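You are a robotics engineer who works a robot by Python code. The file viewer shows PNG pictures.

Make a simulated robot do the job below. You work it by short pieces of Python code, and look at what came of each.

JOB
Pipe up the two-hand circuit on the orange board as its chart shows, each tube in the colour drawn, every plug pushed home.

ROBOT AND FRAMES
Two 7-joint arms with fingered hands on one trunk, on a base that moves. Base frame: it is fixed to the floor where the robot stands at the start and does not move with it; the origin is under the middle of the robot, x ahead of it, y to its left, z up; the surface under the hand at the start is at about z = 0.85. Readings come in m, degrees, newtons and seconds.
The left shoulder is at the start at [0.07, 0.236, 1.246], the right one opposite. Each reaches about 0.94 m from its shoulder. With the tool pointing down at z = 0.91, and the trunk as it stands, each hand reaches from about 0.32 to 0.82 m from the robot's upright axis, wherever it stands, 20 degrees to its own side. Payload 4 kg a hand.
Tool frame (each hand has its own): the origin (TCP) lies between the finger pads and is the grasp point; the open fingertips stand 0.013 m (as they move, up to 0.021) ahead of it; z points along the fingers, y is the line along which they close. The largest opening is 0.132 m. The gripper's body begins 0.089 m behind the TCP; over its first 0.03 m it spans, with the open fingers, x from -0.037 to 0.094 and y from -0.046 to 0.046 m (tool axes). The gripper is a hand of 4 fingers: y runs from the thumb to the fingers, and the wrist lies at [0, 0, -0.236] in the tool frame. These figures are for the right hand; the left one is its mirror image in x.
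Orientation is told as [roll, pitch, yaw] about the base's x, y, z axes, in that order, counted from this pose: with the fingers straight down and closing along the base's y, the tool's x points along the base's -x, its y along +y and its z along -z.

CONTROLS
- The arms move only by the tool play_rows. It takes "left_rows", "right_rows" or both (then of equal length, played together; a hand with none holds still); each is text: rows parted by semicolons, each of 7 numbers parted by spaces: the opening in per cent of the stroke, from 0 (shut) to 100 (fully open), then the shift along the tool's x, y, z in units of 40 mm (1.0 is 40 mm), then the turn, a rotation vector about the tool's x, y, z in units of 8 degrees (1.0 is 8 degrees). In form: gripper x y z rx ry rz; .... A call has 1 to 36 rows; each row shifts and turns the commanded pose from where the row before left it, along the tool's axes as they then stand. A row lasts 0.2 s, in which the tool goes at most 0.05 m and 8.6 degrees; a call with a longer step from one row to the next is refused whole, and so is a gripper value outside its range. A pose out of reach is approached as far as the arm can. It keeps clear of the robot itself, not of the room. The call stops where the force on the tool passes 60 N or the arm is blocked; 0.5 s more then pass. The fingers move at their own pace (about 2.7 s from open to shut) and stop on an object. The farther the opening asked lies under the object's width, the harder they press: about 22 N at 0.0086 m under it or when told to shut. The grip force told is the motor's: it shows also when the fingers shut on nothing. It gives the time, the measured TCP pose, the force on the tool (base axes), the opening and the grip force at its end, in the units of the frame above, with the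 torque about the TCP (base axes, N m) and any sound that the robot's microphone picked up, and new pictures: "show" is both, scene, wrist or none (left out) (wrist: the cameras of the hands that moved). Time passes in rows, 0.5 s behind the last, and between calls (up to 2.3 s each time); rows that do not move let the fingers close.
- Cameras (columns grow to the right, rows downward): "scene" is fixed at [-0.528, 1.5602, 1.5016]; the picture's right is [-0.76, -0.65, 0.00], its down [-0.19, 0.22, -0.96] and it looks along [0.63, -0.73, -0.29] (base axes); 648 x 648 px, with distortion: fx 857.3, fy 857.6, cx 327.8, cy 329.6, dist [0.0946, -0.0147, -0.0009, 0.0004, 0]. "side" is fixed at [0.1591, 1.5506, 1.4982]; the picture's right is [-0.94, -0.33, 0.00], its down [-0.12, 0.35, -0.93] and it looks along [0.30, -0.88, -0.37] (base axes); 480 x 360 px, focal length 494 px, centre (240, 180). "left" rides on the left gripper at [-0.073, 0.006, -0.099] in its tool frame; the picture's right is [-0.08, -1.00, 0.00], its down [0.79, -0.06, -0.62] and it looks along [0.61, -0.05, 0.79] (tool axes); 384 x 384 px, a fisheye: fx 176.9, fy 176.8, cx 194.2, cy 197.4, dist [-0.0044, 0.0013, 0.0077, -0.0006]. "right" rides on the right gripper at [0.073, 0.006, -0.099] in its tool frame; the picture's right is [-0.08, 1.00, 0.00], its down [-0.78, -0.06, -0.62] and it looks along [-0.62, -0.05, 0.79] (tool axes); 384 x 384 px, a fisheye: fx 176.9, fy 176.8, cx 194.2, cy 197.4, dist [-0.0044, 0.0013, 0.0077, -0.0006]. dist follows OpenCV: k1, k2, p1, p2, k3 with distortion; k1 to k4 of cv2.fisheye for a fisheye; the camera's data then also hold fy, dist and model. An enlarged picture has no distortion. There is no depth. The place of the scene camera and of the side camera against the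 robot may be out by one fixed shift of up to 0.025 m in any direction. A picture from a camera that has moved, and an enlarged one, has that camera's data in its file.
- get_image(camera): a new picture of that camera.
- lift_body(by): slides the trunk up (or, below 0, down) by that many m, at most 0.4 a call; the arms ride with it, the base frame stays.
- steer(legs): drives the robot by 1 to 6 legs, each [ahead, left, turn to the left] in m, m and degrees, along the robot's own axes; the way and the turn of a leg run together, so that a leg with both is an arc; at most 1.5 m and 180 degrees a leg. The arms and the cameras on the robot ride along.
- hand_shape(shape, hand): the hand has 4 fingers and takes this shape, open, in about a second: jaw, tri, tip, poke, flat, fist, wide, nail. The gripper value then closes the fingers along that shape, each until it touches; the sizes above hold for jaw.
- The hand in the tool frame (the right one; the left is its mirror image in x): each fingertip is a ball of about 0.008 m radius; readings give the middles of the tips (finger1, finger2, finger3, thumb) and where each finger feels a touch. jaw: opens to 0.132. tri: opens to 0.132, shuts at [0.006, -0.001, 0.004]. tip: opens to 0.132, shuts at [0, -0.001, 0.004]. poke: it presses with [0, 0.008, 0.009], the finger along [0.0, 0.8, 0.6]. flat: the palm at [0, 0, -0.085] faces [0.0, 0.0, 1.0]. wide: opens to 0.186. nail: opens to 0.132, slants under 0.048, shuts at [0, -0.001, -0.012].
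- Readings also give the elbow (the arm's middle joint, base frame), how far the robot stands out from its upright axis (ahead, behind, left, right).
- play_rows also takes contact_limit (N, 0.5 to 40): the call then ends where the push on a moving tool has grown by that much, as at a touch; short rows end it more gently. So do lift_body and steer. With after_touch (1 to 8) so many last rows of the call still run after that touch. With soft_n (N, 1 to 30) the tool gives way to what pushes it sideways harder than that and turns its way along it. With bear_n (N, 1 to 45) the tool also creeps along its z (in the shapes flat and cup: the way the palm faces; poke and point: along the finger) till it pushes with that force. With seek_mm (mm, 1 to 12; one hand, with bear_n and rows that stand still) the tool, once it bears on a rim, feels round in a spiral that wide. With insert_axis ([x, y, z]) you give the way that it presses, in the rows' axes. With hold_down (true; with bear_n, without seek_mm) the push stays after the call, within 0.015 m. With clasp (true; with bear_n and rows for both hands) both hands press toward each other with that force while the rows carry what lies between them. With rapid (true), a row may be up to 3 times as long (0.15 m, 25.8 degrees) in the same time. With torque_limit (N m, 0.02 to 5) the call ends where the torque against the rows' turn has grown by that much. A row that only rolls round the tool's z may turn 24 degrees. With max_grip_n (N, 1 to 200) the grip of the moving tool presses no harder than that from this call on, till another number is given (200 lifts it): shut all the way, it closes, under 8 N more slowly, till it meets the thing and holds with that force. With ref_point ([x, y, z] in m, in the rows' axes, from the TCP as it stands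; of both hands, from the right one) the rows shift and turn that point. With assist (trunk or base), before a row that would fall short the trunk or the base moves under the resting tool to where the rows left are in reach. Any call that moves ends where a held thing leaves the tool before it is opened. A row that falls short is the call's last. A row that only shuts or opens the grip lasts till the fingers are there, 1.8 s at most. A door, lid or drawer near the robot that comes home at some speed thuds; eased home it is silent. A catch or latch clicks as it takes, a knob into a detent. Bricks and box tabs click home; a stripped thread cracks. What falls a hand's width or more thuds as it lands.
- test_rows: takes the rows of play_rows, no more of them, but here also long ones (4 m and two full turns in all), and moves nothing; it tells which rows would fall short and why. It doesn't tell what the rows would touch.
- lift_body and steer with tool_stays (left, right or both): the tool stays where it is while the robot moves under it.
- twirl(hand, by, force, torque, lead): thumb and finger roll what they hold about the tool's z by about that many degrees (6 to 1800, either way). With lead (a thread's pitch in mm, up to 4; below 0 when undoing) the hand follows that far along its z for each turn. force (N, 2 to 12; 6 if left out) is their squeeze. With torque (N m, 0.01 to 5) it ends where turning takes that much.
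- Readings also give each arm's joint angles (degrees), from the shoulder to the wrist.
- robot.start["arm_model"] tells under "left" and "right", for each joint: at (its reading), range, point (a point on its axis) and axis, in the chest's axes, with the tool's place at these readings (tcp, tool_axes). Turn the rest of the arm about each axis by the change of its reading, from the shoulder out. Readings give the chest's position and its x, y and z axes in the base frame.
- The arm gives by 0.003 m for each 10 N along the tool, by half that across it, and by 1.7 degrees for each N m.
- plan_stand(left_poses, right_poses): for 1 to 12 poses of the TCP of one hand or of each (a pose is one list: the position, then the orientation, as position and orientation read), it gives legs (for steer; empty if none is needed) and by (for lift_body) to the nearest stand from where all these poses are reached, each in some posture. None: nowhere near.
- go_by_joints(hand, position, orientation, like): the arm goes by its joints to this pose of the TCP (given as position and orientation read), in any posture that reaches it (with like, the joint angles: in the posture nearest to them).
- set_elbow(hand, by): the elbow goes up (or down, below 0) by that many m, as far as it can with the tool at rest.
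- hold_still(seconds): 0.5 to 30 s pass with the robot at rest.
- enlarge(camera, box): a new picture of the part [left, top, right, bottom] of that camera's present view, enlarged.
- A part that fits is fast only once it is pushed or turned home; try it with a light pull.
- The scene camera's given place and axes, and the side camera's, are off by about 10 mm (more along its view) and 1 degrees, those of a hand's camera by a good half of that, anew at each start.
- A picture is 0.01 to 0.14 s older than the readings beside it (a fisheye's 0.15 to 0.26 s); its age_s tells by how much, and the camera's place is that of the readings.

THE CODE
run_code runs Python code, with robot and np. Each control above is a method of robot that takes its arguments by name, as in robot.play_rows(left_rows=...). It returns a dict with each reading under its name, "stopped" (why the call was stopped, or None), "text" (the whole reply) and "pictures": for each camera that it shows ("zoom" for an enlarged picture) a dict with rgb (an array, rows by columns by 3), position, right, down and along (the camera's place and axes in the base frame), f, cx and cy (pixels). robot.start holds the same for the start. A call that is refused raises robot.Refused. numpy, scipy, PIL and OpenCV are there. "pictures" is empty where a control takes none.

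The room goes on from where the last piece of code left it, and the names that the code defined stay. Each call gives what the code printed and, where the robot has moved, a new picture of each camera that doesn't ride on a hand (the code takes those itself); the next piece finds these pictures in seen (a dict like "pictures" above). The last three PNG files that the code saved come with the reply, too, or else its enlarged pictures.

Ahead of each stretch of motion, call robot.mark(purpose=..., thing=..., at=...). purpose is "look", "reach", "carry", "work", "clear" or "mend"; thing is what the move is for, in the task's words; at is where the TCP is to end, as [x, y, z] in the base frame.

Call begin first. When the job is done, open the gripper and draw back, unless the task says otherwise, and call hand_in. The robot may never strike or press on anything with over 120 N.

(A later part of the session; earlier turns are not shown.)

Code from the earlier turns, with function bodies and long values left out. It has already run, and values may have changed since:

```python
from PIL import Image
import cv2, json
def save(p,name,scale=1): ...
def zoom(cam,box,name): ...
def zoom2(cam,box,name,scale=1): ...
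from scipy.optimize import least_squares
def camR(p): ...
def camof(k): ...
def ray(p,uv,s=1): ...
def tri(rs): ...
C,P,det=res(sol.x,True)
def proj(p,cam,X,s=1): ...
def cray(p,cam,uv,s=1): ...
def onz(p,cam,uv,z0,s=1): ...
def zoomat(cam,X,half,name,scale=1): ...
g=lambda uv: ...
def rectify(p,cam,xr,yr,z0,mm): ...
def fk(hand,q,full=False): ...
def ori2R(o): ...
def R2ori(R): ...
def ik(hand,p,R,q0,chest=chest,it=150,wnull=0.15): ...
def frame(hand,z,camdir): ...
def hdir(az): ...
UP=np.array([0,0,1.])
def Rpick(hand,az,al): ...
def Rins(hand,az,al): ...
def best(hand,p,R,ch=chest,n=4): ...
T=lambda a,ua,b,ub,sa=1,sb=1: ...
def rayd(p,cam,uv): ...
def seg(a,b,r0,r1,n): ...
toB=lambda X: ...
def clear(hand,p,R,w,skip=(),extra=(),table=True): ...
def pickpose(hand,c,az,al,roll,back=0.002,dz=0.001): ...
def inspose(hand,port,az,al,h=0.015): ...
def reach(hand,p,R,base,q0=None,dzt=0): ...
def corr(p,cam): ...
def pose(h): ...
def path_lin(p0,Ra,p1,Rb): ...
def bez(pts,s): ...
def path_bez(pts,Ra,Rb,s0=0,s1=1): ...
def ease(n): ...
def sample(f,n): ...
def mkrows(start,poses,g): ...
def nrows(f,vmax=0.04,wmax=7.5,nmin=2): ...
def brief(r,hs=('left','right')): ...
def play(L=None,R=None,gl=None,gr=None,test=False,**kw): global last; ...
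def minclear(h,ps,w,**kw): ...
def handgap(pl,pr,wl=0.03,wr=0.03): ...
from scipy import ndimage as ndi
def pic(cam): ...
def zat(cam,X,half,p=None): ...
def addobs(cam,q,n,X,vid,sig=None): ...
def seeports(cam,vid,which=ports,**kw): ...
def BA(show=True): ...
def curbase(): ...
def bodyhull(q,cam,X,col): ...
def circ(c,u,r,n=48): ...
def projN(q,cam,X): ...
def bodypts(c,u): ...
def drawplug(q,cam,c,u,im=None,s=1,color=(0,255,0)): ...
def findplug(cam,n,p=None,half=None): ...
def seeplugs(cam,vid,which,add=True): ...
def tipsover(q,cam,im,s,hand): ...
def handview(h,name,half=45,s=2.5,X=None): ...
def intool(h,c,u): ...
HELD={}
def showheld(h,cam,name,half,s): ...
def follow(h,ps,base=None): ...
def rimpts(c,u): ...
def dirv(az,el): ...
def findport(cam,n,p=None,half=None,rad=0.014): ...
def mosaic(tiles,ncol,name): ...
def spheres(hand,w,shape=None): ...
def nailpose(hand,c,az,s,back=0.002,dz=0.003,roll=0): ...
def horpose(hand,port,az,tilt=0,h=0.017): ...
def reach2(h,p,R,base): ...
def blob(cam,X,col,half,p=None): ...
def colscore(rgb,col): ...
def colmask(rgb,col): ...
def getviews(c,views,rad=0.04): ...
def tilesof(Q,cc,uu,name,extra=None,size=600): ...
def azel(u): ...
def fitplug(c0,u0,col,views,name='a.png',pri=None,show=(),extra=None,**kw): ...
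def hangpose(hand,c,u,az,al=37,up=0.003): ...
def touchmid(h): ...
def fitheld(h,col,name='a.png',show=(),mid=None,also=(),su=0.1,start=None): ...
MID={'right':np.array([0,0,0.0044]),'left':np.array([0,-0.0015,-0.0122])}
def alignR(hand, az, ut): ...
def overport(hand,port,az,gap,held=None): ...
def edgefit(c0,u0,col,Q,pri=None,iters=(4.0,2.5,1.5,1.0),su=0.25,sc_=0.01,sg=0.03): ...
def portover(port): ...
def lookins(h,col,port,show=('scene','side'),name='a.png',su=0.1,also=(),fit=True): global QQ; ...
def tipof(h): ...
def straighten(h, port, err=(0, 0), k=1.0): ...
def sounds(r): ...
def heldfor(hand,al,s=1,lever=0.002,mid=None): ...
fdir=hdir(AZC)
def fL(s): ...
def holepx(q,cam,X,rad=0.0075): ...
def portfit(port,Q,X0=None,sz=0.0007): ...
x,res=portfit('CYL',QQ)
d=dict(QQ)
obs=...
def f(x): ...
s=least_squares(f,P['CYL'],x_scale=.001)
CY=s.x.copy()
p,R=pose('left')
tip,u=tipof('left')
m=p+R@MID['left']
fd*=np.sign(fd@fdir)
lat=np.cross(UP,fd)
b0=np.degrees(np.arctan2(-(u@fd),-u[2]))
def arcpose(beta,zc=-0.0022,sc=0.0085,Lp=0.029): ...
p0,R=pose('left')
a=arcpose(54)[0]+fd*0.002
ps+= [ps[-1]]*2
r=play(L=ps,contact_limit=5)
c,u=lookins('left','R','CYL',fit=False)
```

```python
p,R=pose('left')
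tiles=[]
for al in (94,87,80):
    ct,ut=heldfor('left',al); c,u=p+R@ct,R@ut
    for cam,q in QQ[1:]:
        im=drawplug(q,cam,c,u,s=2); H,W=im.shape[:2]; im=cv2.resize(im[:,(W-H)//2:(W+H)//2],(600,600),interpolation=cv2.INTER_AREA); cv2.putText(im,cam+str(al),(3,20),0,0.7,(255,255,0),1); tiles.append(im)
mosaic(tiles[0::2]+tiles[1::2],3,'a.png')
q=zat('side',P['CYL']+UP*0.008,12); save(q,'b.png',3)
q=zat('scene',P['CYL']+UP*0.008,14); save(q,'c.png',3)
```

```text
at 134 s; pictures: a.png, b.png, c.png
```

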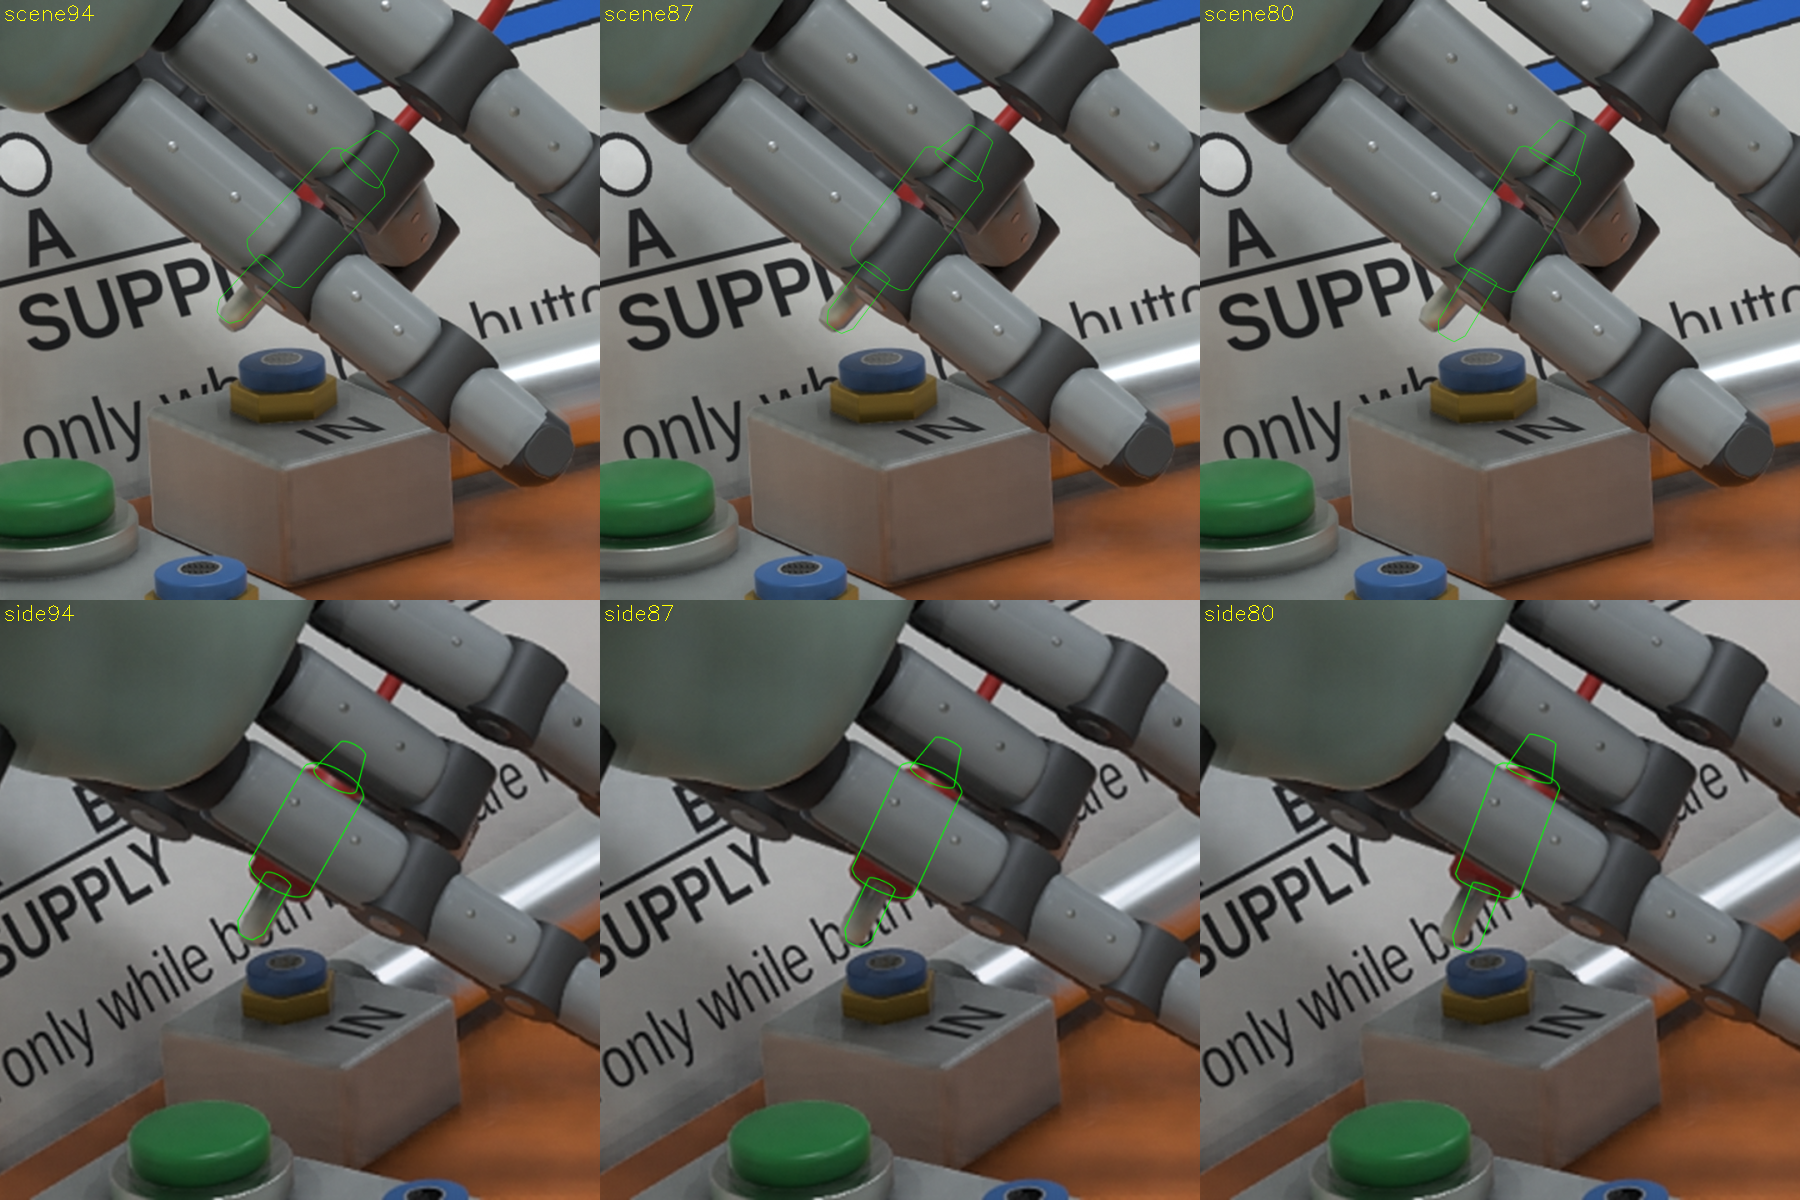

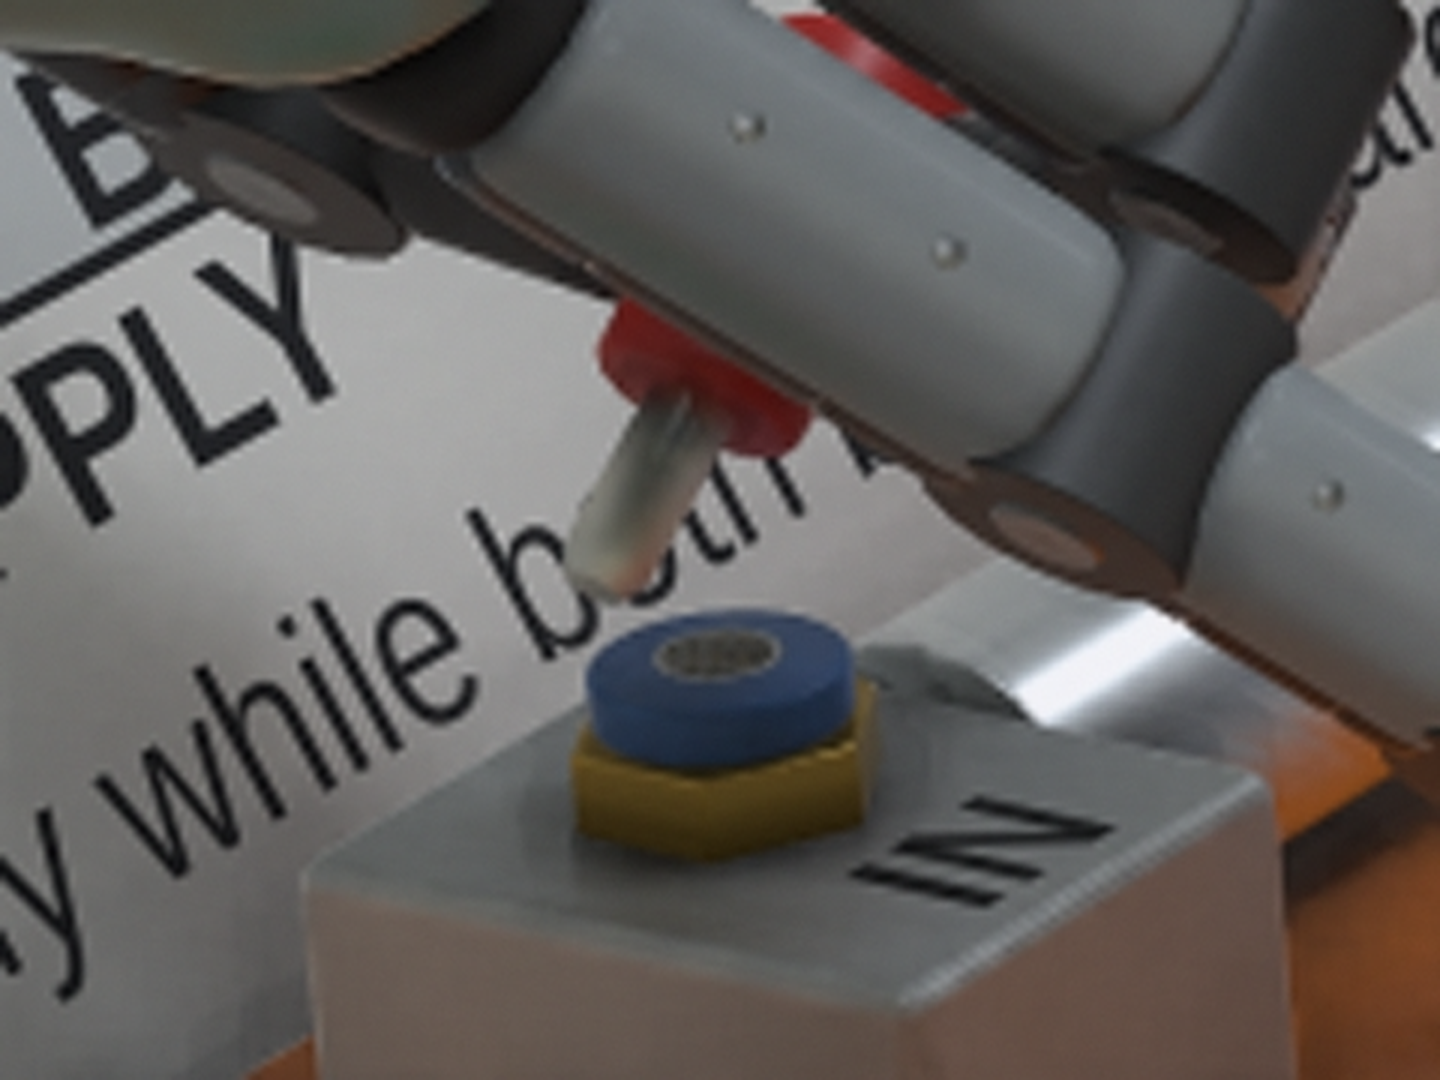

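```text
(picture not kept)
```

```python
HELD['left']=heldfor('left',89.5)
p,R=pose('left'); tip,u=tipof('left')
q=zat('left',(tip+P['CYL'])/2,34); im=drawplug(q,'left',p+R@HELD['left'][0],u,s=3); portover('CYL')(q,'left',im,3); Image.fromarray(im).save('a.png'); print(im.shape)
o=holepx(q,'left',P['CYL']); print((o[0]-proj(q,'left',P['CYL']))/o[2], (tip-P['CYL'])*1000,(tip-P['CYL'])@lat*1000,(tip-P['CYL'])@fd*1000)
print(proj(q,'left',tip)*3, np.linalg.norm(proj(q,'left',tip+lat*0.001)-proj(q,'left',tip))*3)
```

```text
(1152, 1152, 3)
[-1.5744 -0.3094] [ 1.6029 10.4307  9.7165] 0.19607044864308673 -10.551299434474029
[571.5661 678.9901] 30.337659682661545
at 134 s; pictures: a.png
```

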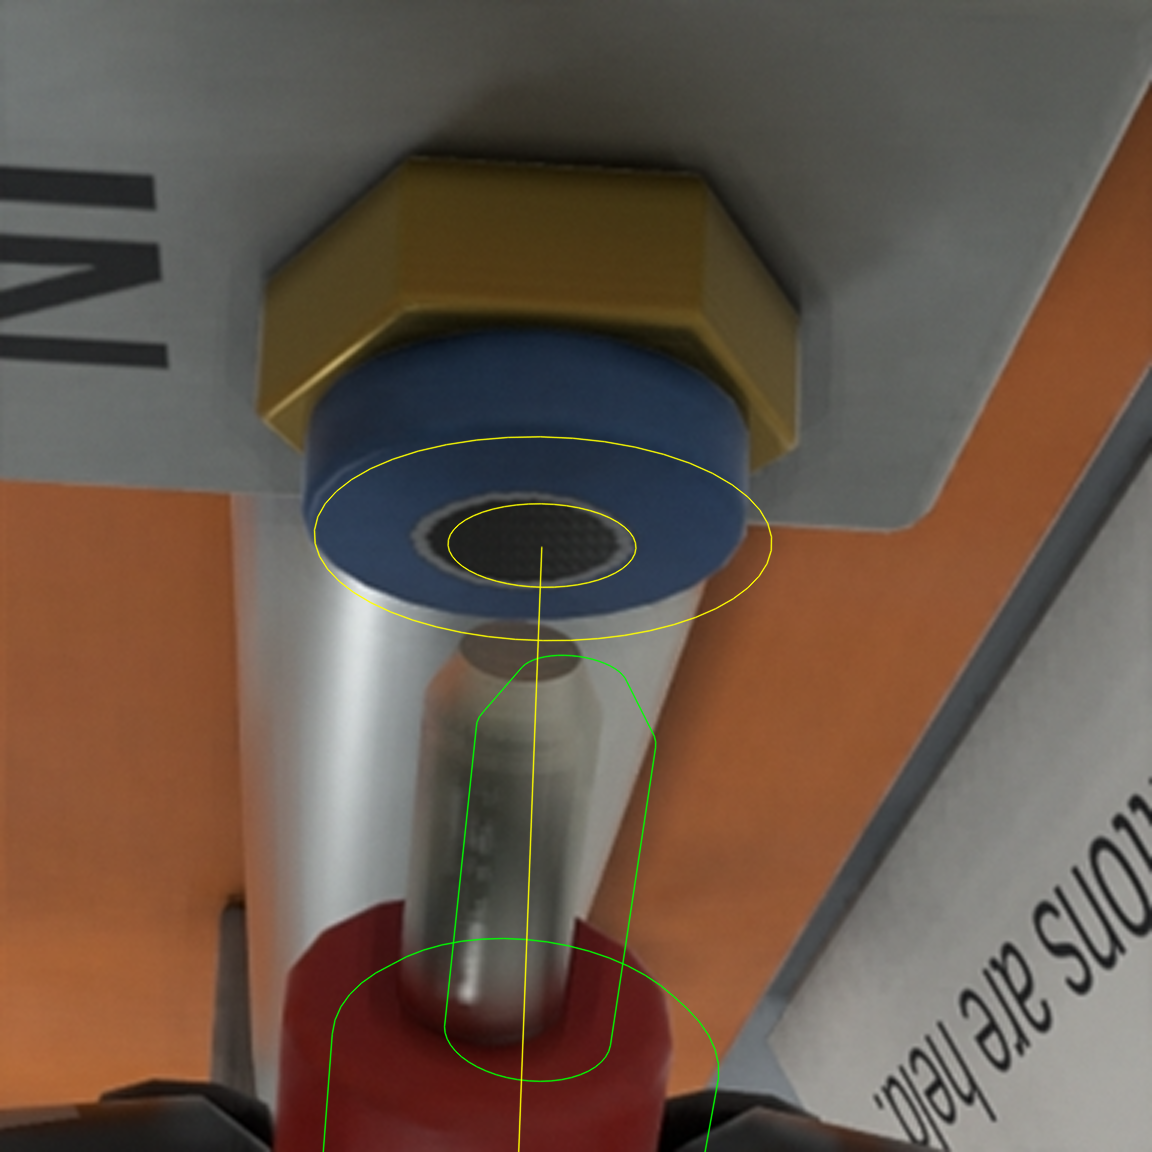

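```python
p0,R=pose('left'); tip,u=tipof('left'); C0=tip-u*0.003
def at_sz(s,z): return p0+(P['CYL']+fd*s+UP*z+lat*0.001-C0)
a=at_sz(0.001,0.0003)-u*0.008
ps=[(bez([p0,at_sz(0.006,0.012),a],s),R) for s in (0.2,0.5,0.8,1.0)]
ps+=[(a+u*0.0013*k,R) for k in range(1,11)]
robot.mark(purpose='work',thing='red plug: tip into the mouth of CYLINDER IN',at=[float(v) for v in ps[-1][0]])
r=play(L=ps,contact_limit=2.0); brief(r,('left',)); print(sounds(r), r['left_touch'])
last=robot.hold_still(seconds=0.5); print(last['left_mean force'],last['left_position'])
c,u=lookins('left','R','CYL',fit=False); tip,u=tipof('left'); print((tip-u*0.003-P['CYL'])@np.array([fd,lat,UP]).T*1000)
```

```text
stopped: stopped in row 11 (left hand): the force on the tool changed by as much as was asked; the commanded pose now lies on the row's line, as far along as the tool got t 136.4 {}
left ('position', [0.8818, 0.3786, 0.9092]) ('orientation', [-0.2, 39.8, 82.2]) ('force', [-0.3, -1.1, 0.7]) ('width', 0.0075) ('finger_force', 11.7) ('joint angles', [98.4, 35.0, -130.7, 60.4, -26.6, 53.3, -36.5])
["stopped in row 11 (left hand): the force on the tool changed by as much as was asked; the commanded pose now lies on the row's line, as far along as the tool got"] [None, [0.0002, 0.0055, -0.0109], None, [-0.0001, -0.0085, -0.0116]]
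[0.24, -0.92, 0.39] [0.8819, 0.3786, 0.9092]
tip-port mm [ 1.2  0.7 -1.5] lean deg [ 5.9 43.3]
[1.4016 1.0685 0.4588]
at 137 s; pictures: scene, side, a.png
```

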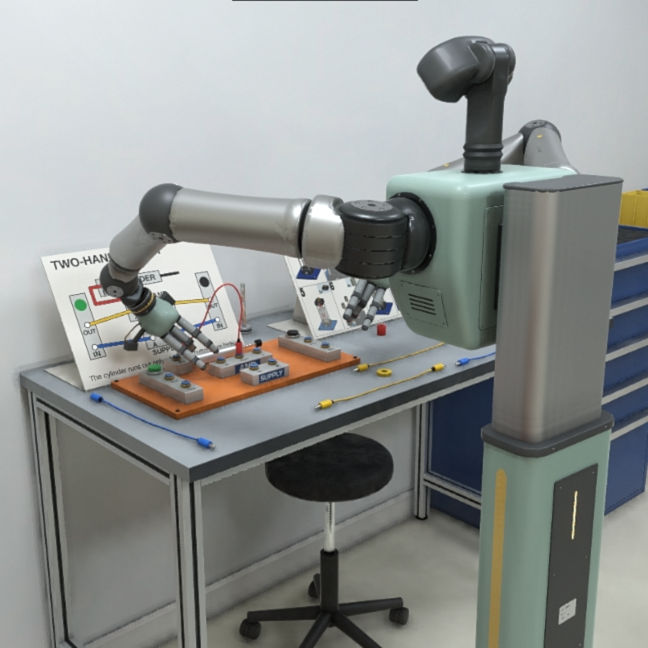

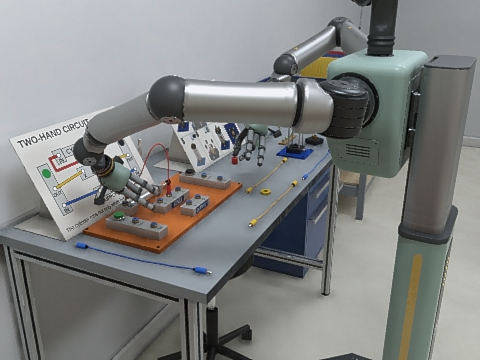

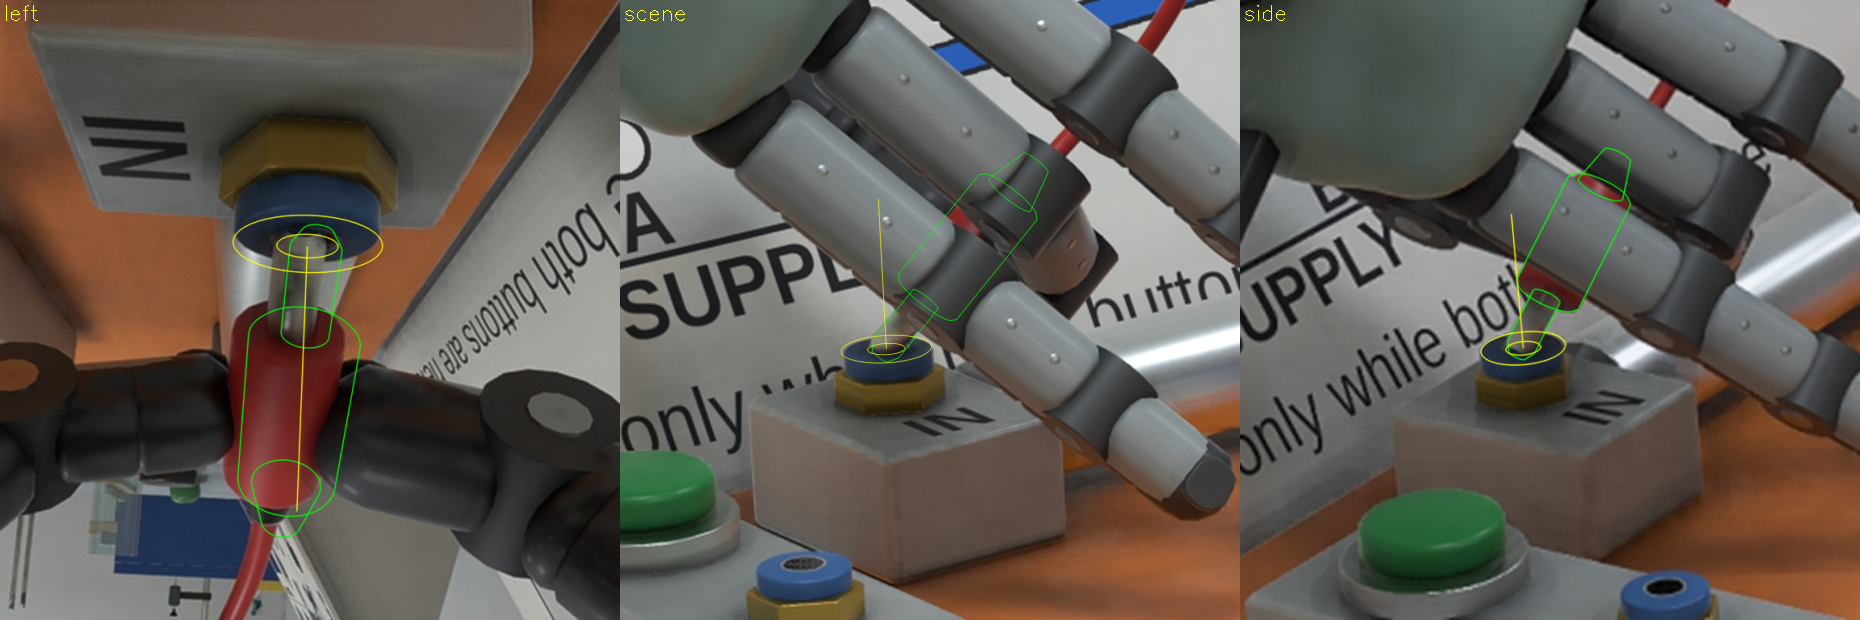

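```python
print(last['left_fingertips'],last['left_touch'])
p0,R=pose('left'); m0=p0+R@MID['left']; tip,u=tipof('left'); C0=tip-u*0.003
b0=np.degrees(np.arctan2((m0-C0)@fd,(m0-C0)[2])); L0=np.linalg.norm(m0-C0); print(b0,L0)
def swing(b,pre):
    k=1-b/b0; dd=np.interp(b,[0,15,20,30,40,49.5],[3.0,3.0,2.4,1.4,0.6,0])/1000
    C=C0-fd*0.0009*k-UP*dd; a=np.radians(b); return C+(fd*np.sin(a)+UP*np.cos(a))*(L0-pre)-R@MID['left'],R
ps=[swing(b0-1,0.001),swing(b0-4,0.0015)]+[swing(b,0.0015) for b in (41,36,31,26,21,16,11,7,3,0)]
ps+=[ps[-1]]*2
robot.mark(purpose='work',thing='red plug: swing upright into CYLINDER IN',at=[float(v) for v in ps[-1][0]])
r=play(L=ps,contact_limit=7); brief(r,('left',)); print(sounds(r), r['left_touch'],r['left_fingertips'],r.get('left_mean force'))
HELD['left']=heldfor('left',40)
c,u=lookins('left','R','CYL',fit=False)
```

```text
[[-0.0229, 0.0856, 0.0002], [0.0003, 0.0111, -0.0103], [0.0225, 0.0774, 0.0036], [0.0003, -0.0146, -0.0131]] [None, [-0.0006, 0.0056, -0.0109], None, [0.0009, -0.0074, -0.0121]]
49.699932516742386 0.025999999999999968
stopped: None t 139.8 {}
left ('position', [0.8847, 0.3969, 0.9177]) ('orientation', [-0.4, 39.9, 82.1]) ('force', [-1.0, -2.0, 6.3]) ('width', 0.0079) ('finger_force', 12.2) ('joint angles', [99.3, 36.0, -131.8, 59.2, -26.9, 55.6, -37.8])
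[] [None, [0.0005, 0.005, -0.0111], None, [0.0002, -0.008, -0.013]] [[-0.0226, 0.0867, 0.001], [-0.0003, 0.0111, -0.011], [0.0225, 0.0774, 0.0036], [0.0003, -0.0146, -0.0131]] [-1.54, -3.4, 6.26]
tip-port mm [ 1.1 -2.8 -3.2] lean deg [0.3 0.1]
at 140 s; pictures: scene, side, a.png
```

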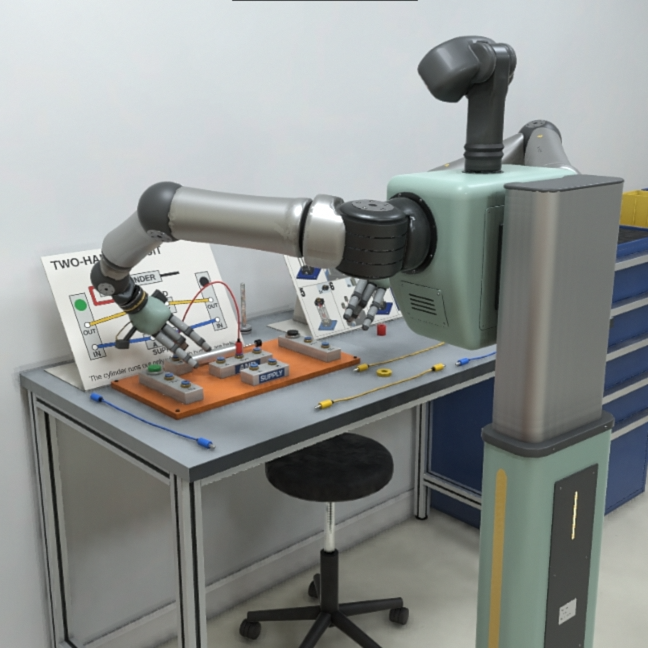

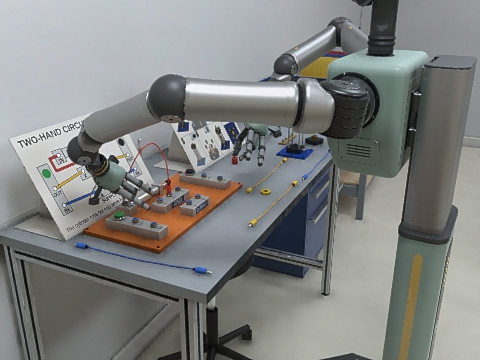

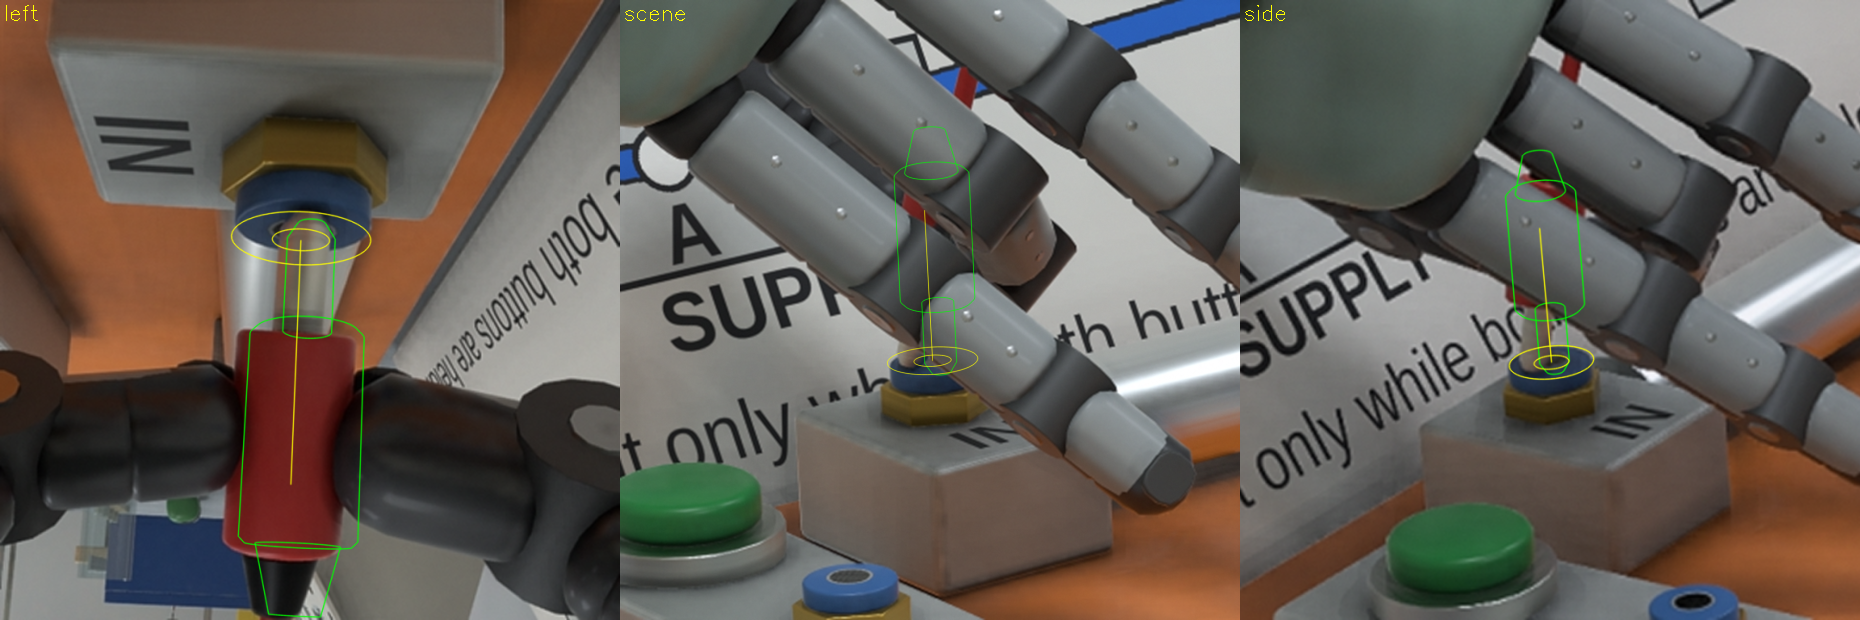

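```python
c,u=lookins('left','R','CYL',fit=True,su=0.2,name='a.png')
t=[]
for cam,hf in (('left',30),('side',10),('scene',12)):
    q=zat(cam,P['CYL']+UP*0.006,hf); im=q['rgb']; H,W=im.shape[:2]; im=cv2.resize(im[:,(W-H)//2:(W+H)//2],(630,630),interpolation=cv2.INTER_CUBIC); t.append(np.clip(im*1.4,0,255).astype(np.uint8))
mosaic(t,3,'b.png')
```

```text
held [ -1.    0.2 -11.5] alpha 54.1 skew -0.8 [83, array([-0.017])] 0.03
tip-port mm [ 0.7  4.2 -1.6] lean deg [ 2.9 13.8]
at 140 s; pictures: a.png, b.png
```

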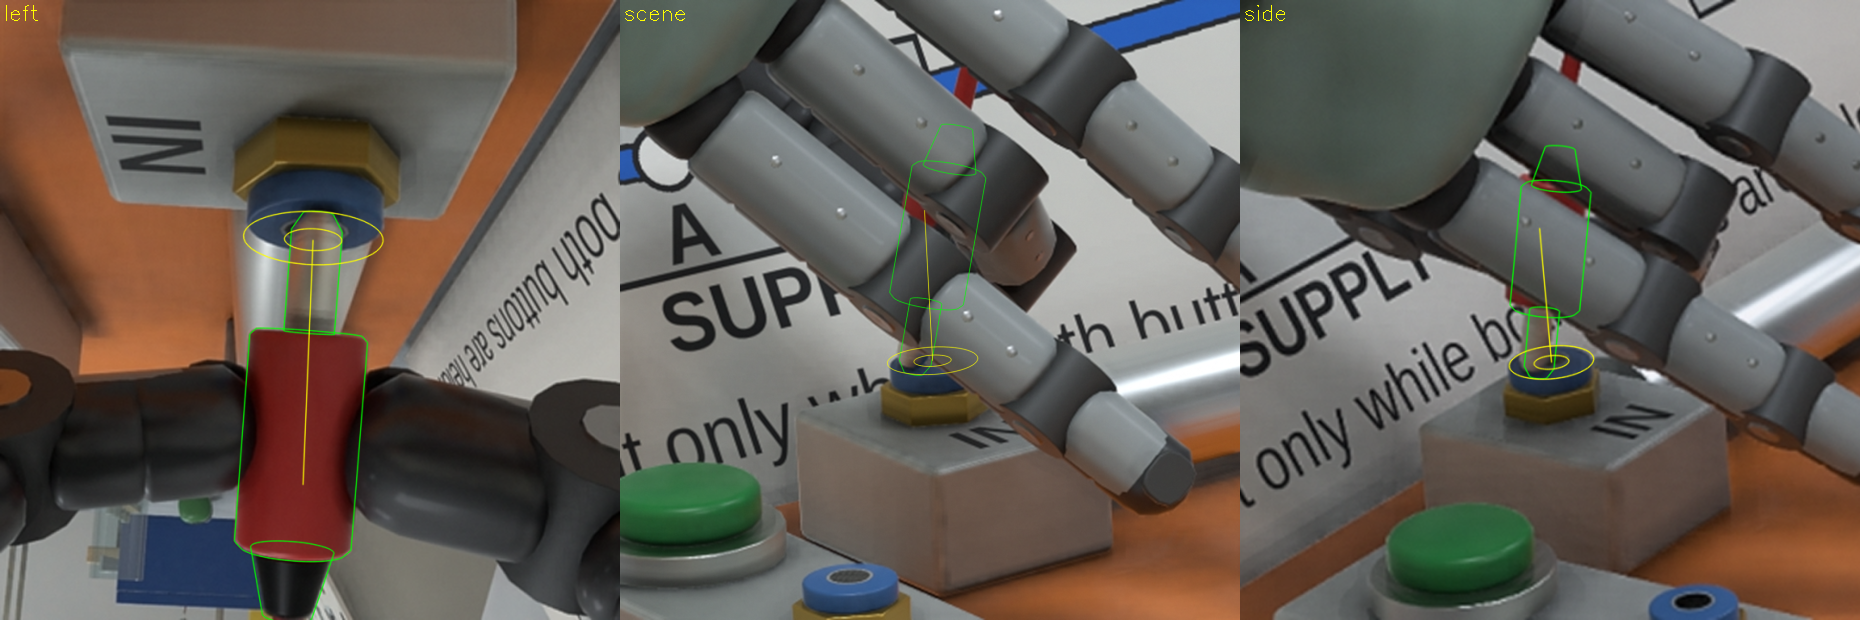

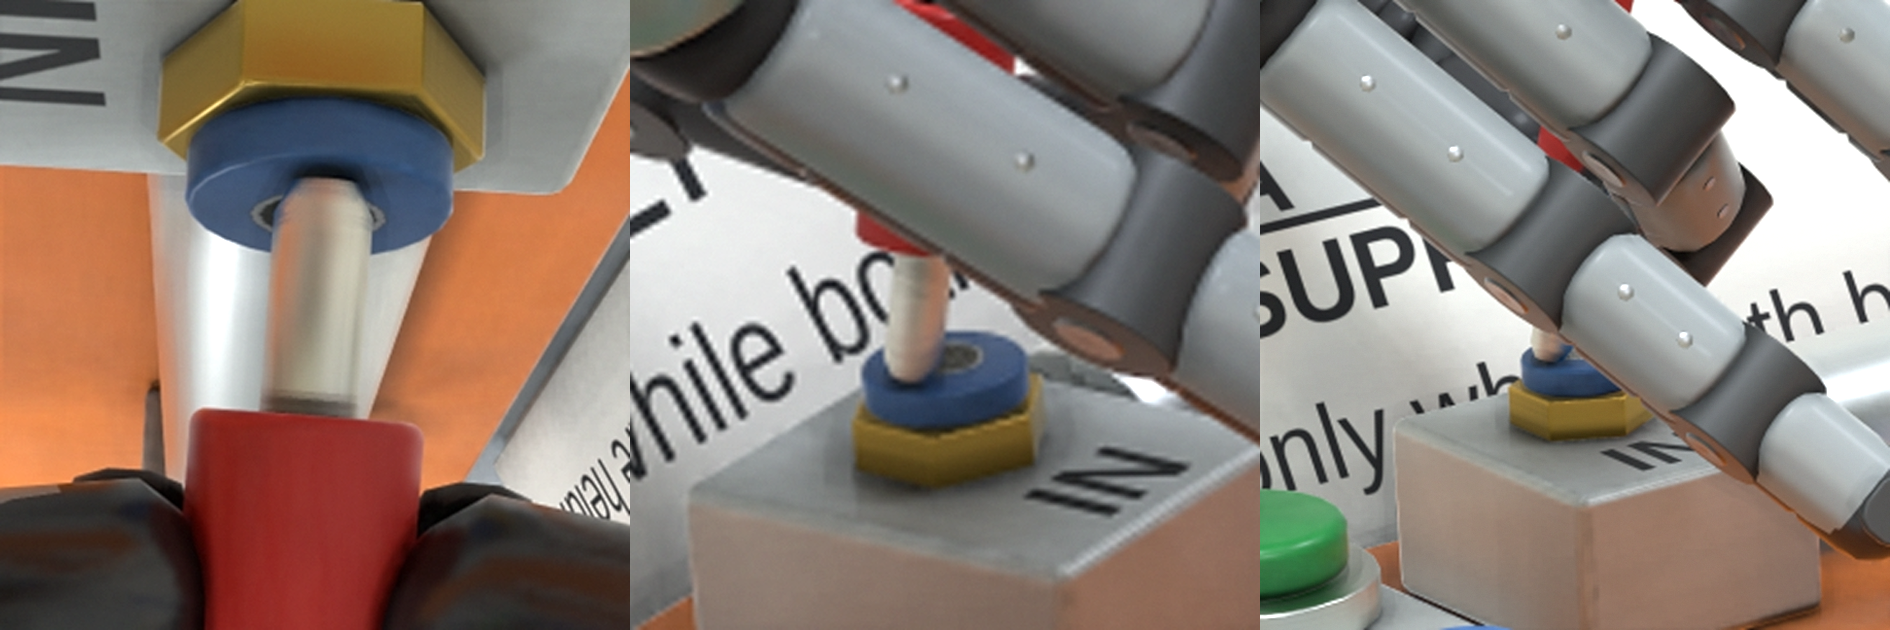

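```python
p0,R=pose('left')
ps=[(p0-fd*a/1000+UP*b/1000,R) for a,b in ((1.5,0.9),(3.5,1.9),(5.5,2.6),(7.2,3.0),(7.6,3.4),(7.4,5.5),(6.0,8.0),(3.5,8.5),(1.5,8.2),(1.0,8.0),(1.0,8.0),(1.0,8.0))]
robot.mark(purpose='work',thing='red plug: upright over CYLINDER IN',at=[float(v) for v in ps[-1][0]])
r=play(L=ps); brief(r,('left',)); print(sounds(r), r['left_touch'],r['left_fingertips'],r.get('left_mean force'))
HELD['left']=heldfor('left',41)
c,u=lookins('left','R','CYL',fit=True,su=0.15)
```

```text
stopped: None t 142.3 {}
left ('position', [0.8855, 0.3991, 0.9222]) ('orientation', [-0.3, 39.9, 82.2]) ('force', [0.1, 1.0, -0.8]) ('width', 0.0078) ('finger_force', 12.4) ('joint angles', [100.1, 36.3, -132.0, 59.6, -27.5, 55.9, -37.9])
[] [None, [-0.0001, 0.0059, -0.0115], None, [-0.0001, -0.0084, -0.0115]] [[-0.0226, 0.0867, 0.001], [-0.0003, 0.0111, -0.011], [0.0225, 0.0774, 0.0036], [0.0003, -0.0146, -0.0131]] [-0.44, 0.18, -0.11]
held [  0.1   0.9 -12.3] alpha 56.4 skew -1.6 [85, array([-0.008])] 0.06
tip-port mm [1.3 7.1 4.5] lean deg [ 4.  15.9]
at 142 s; pictures: scene, side, a.png
```

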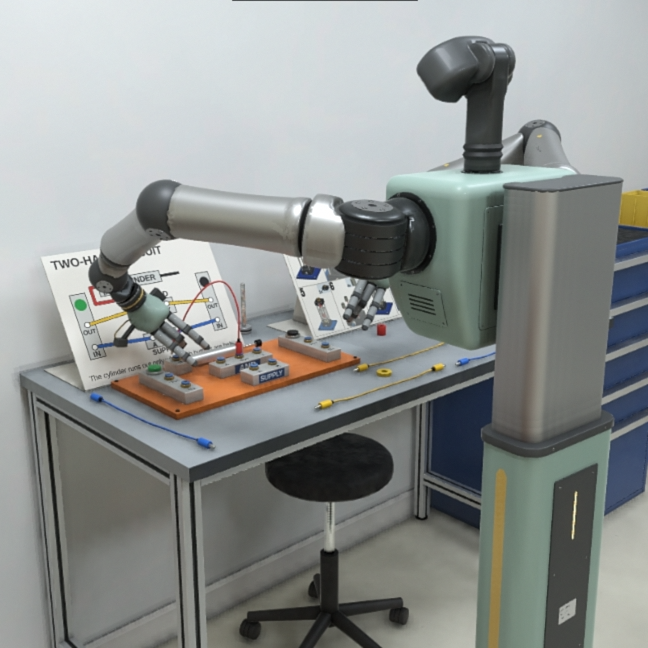

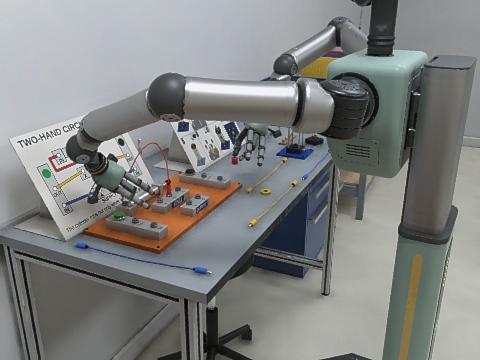

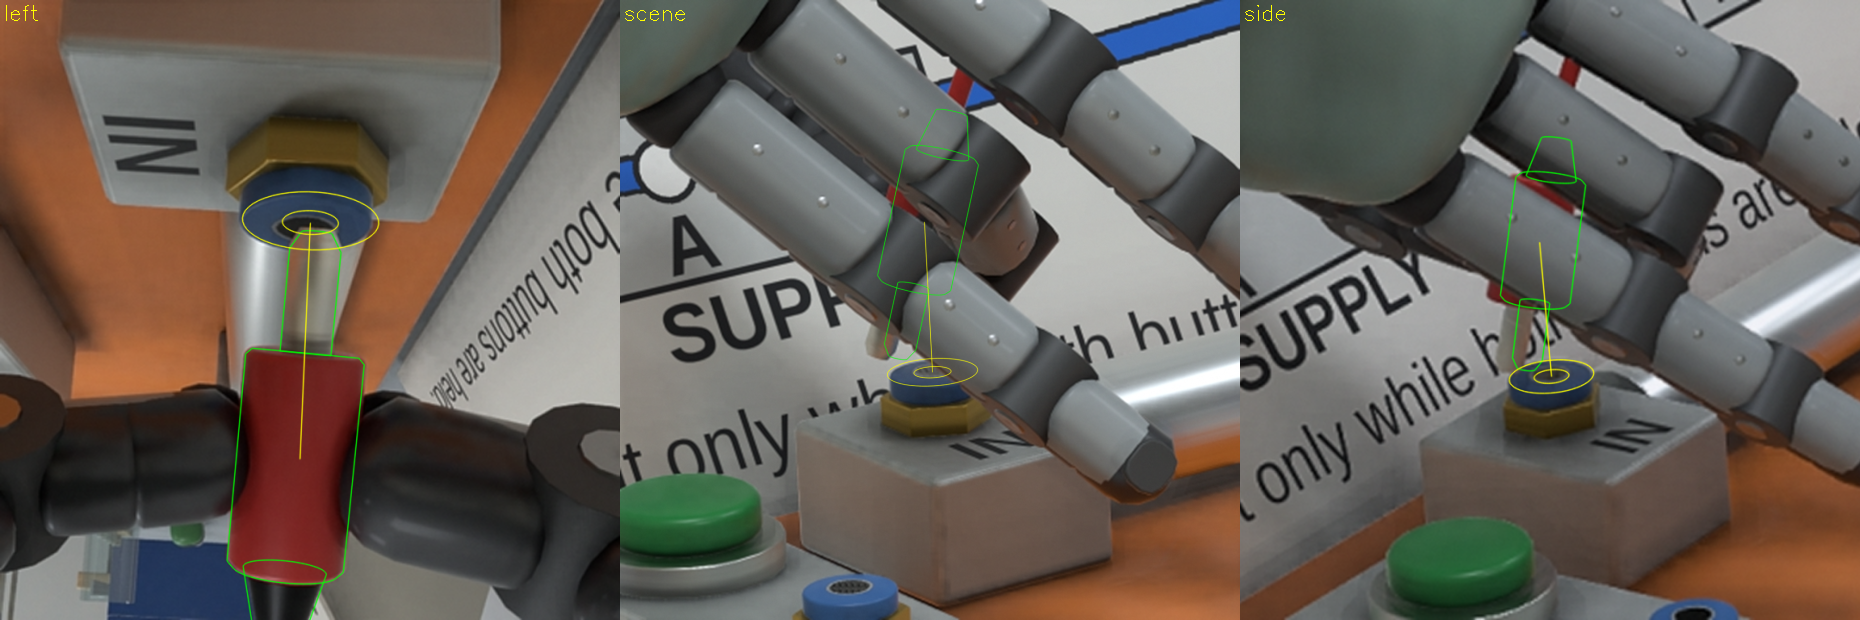

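```python
for az in (-110,-104,-98,-92,-86):
    for al in (42,46,50,54,58,62):
        hl=heldfor('left',al); p,R=overport('left','CYL',az,-0.014,held=hl)
        print(az,al,[(float(a),b,c) for a,b,c in clear('left',p,R,0.012,skip=('CYL',))])
t=[]
for cam,hf in (('left',30),('side',10),('scene',12)):
    q=zat(cam,P['CYL']+UP*0.008-fd*0.005,hf); im=q['rgb']; H,W=im.shape[:2]; im=cv2.resize(im[:,(W-H)//2:(W+H)//2],(630,630),interpolation=cv2.INTER_CUBIC); t.append(np.clip(im*1.3,0,255).astype(np.uint8))
mosaic(t,3,'b.png'); save(pic('left'),'a.png',3)
save(zat('right',P['CYL']+UP*0.03,25),'c.png',2)
```

```text
-110 42 [(9.6, 'G', 'idle'), (14.4, 'G_OUT', 'idle'), (15.9, 'CYLb', 'tip')]
-110 46 [(9.9, 'G', 'idle'), (13.9, 'G_OUT', 'idle'), (14.0, 'green', 'idle')]
-110 50 [(9.9, 'G', 'idle'), (11.6, 'green', 'idle'), (13.5, 'G_OUT', 'idle')]
-110 54 [(8.2, 'green', 'idle'), (8.5, 'G', 'idle'), (13.5, 'G_OUT', 'idle')]
-110 58 [(5.0, 'green', 'idle'), (7.3, 'G', 'idle'), (13.6, 'G_OUT', 'idle')]
-110 62 [(1.9, 'green', 'idle'), (6.4, 'G', 'idle'), (8.2, 'board', 'cam')]
-104 42 [(15.9, 'CYLb', 'tip'), (16.8, 'G', 'idle'), (20.1, 'G_OUT', 'idle')]
-104 46 [(15.4, 'G', 'idle'), (16.0, 'CYLb', 'tip'), (18.2, 'green', 'idle')]
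-104 50 [(14.3, 'G', 'idle'), (15.0, 'green', 'idle'), (16.0, 'CYLb', 'tip')]
-104 54 [(12.0, 'green', 'idle'), (13.4, 'G', 'idle'), (16.1, 'CYLb', 'tip')]
-104 58 [(8.8, 'green', 'idle'), (12.5, 'G', 'idle'), (16.0, 'CYLb', 'tip')]
-104 62 [(4.8, 'green', 'idle'), (8.2, 'board', 'cam'), (10.8, 'G', 'idle')]
-98 42 [(15.9, 'CYLb', 'tip'), (22.4, 'G', 'idle'), (25.9, 'green', 'cam')]
-98 46 [(16.0, 'CYLb', 'tip'), (21.4, 'G', 'idle'), (21.5, 'green', 'cam')]
-98 50 [(16.0, 'CYLb', 'tip'), (18.1, 'green', 'cam'), (20.3, 'G', 'idle')]
-98 54 [(15.0, 'green', 'idle'), (15.3, 'G', 'cam'), (16.1, 'CYLb', 'tip')]
-98 58 [(10.3, 'G', 'cam'), (11.2, 'green', 'idle'), (16.0, 'CYLb', 'tip')]
-98 62 [(6.7, 'G', 'cam'), (7.5, 'green', 'idle'), (8.2, 'board', 'cam')]
-92 42 [(15.9, 'CYLb', 'tip'), (19.8, 'green', 'cam'), (28.7, 'board', 'idle')]
-92 46 [(14.4, 'green', 'cam'), (16.0, 'CYLb', 'tip'), (26.6, 'G', 'cam')]
-92 50 [(10.2, 'green', 'cam'), (16.0, 'CYLb', 'tip'), (20.0, 'G', 'cam')]
-92 54 [(7.7, 'green', 'cam'), (14.0, 'G', 'cam'), (16.1, 'CYLb', 'tip')]
-92 58 [(6.8, 'green', 'cam'), (8.8, 'G', 'cam'), (16.0, 'CYLb', 'tip')]
-92 62 [(5.1, 'G', 'cam'), (5.6, 'green', 'cam'), (8.2, 'board', 'cam')]
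-86 42 [(15.4, 'green', 'cam'), (15.9, 'CYLb', 'tip'), (28.5, 'X', 'idle')]
-86 46 [(9.1, 'green', 'cam'), (16.0, 'CYLb', 'tip'), (25.3, 'G', 'cam')]
-86 50 [(3.9, 'green', 'cam'), (16.0, 'CYLb', 'tip'), (18.4, 'G', 'cam')]
-86 54 [(0.7, 'green', 'cam'), (12.1, 'G', 'cam'), (16.1, 'CYLb', 'tip')]
-86 58 [(-0.3, 'green', 'cam'), (6.6, 'G', 'cam'), (16.0, 'CYLb', 'tip')]
-86 62 [(-1.7, 'green', 'cam'), (2.7, 'G', 'cam'), (8.2, 'board', 'cam')]
at 142 s; pictures: b.png, a.png, c.png
```

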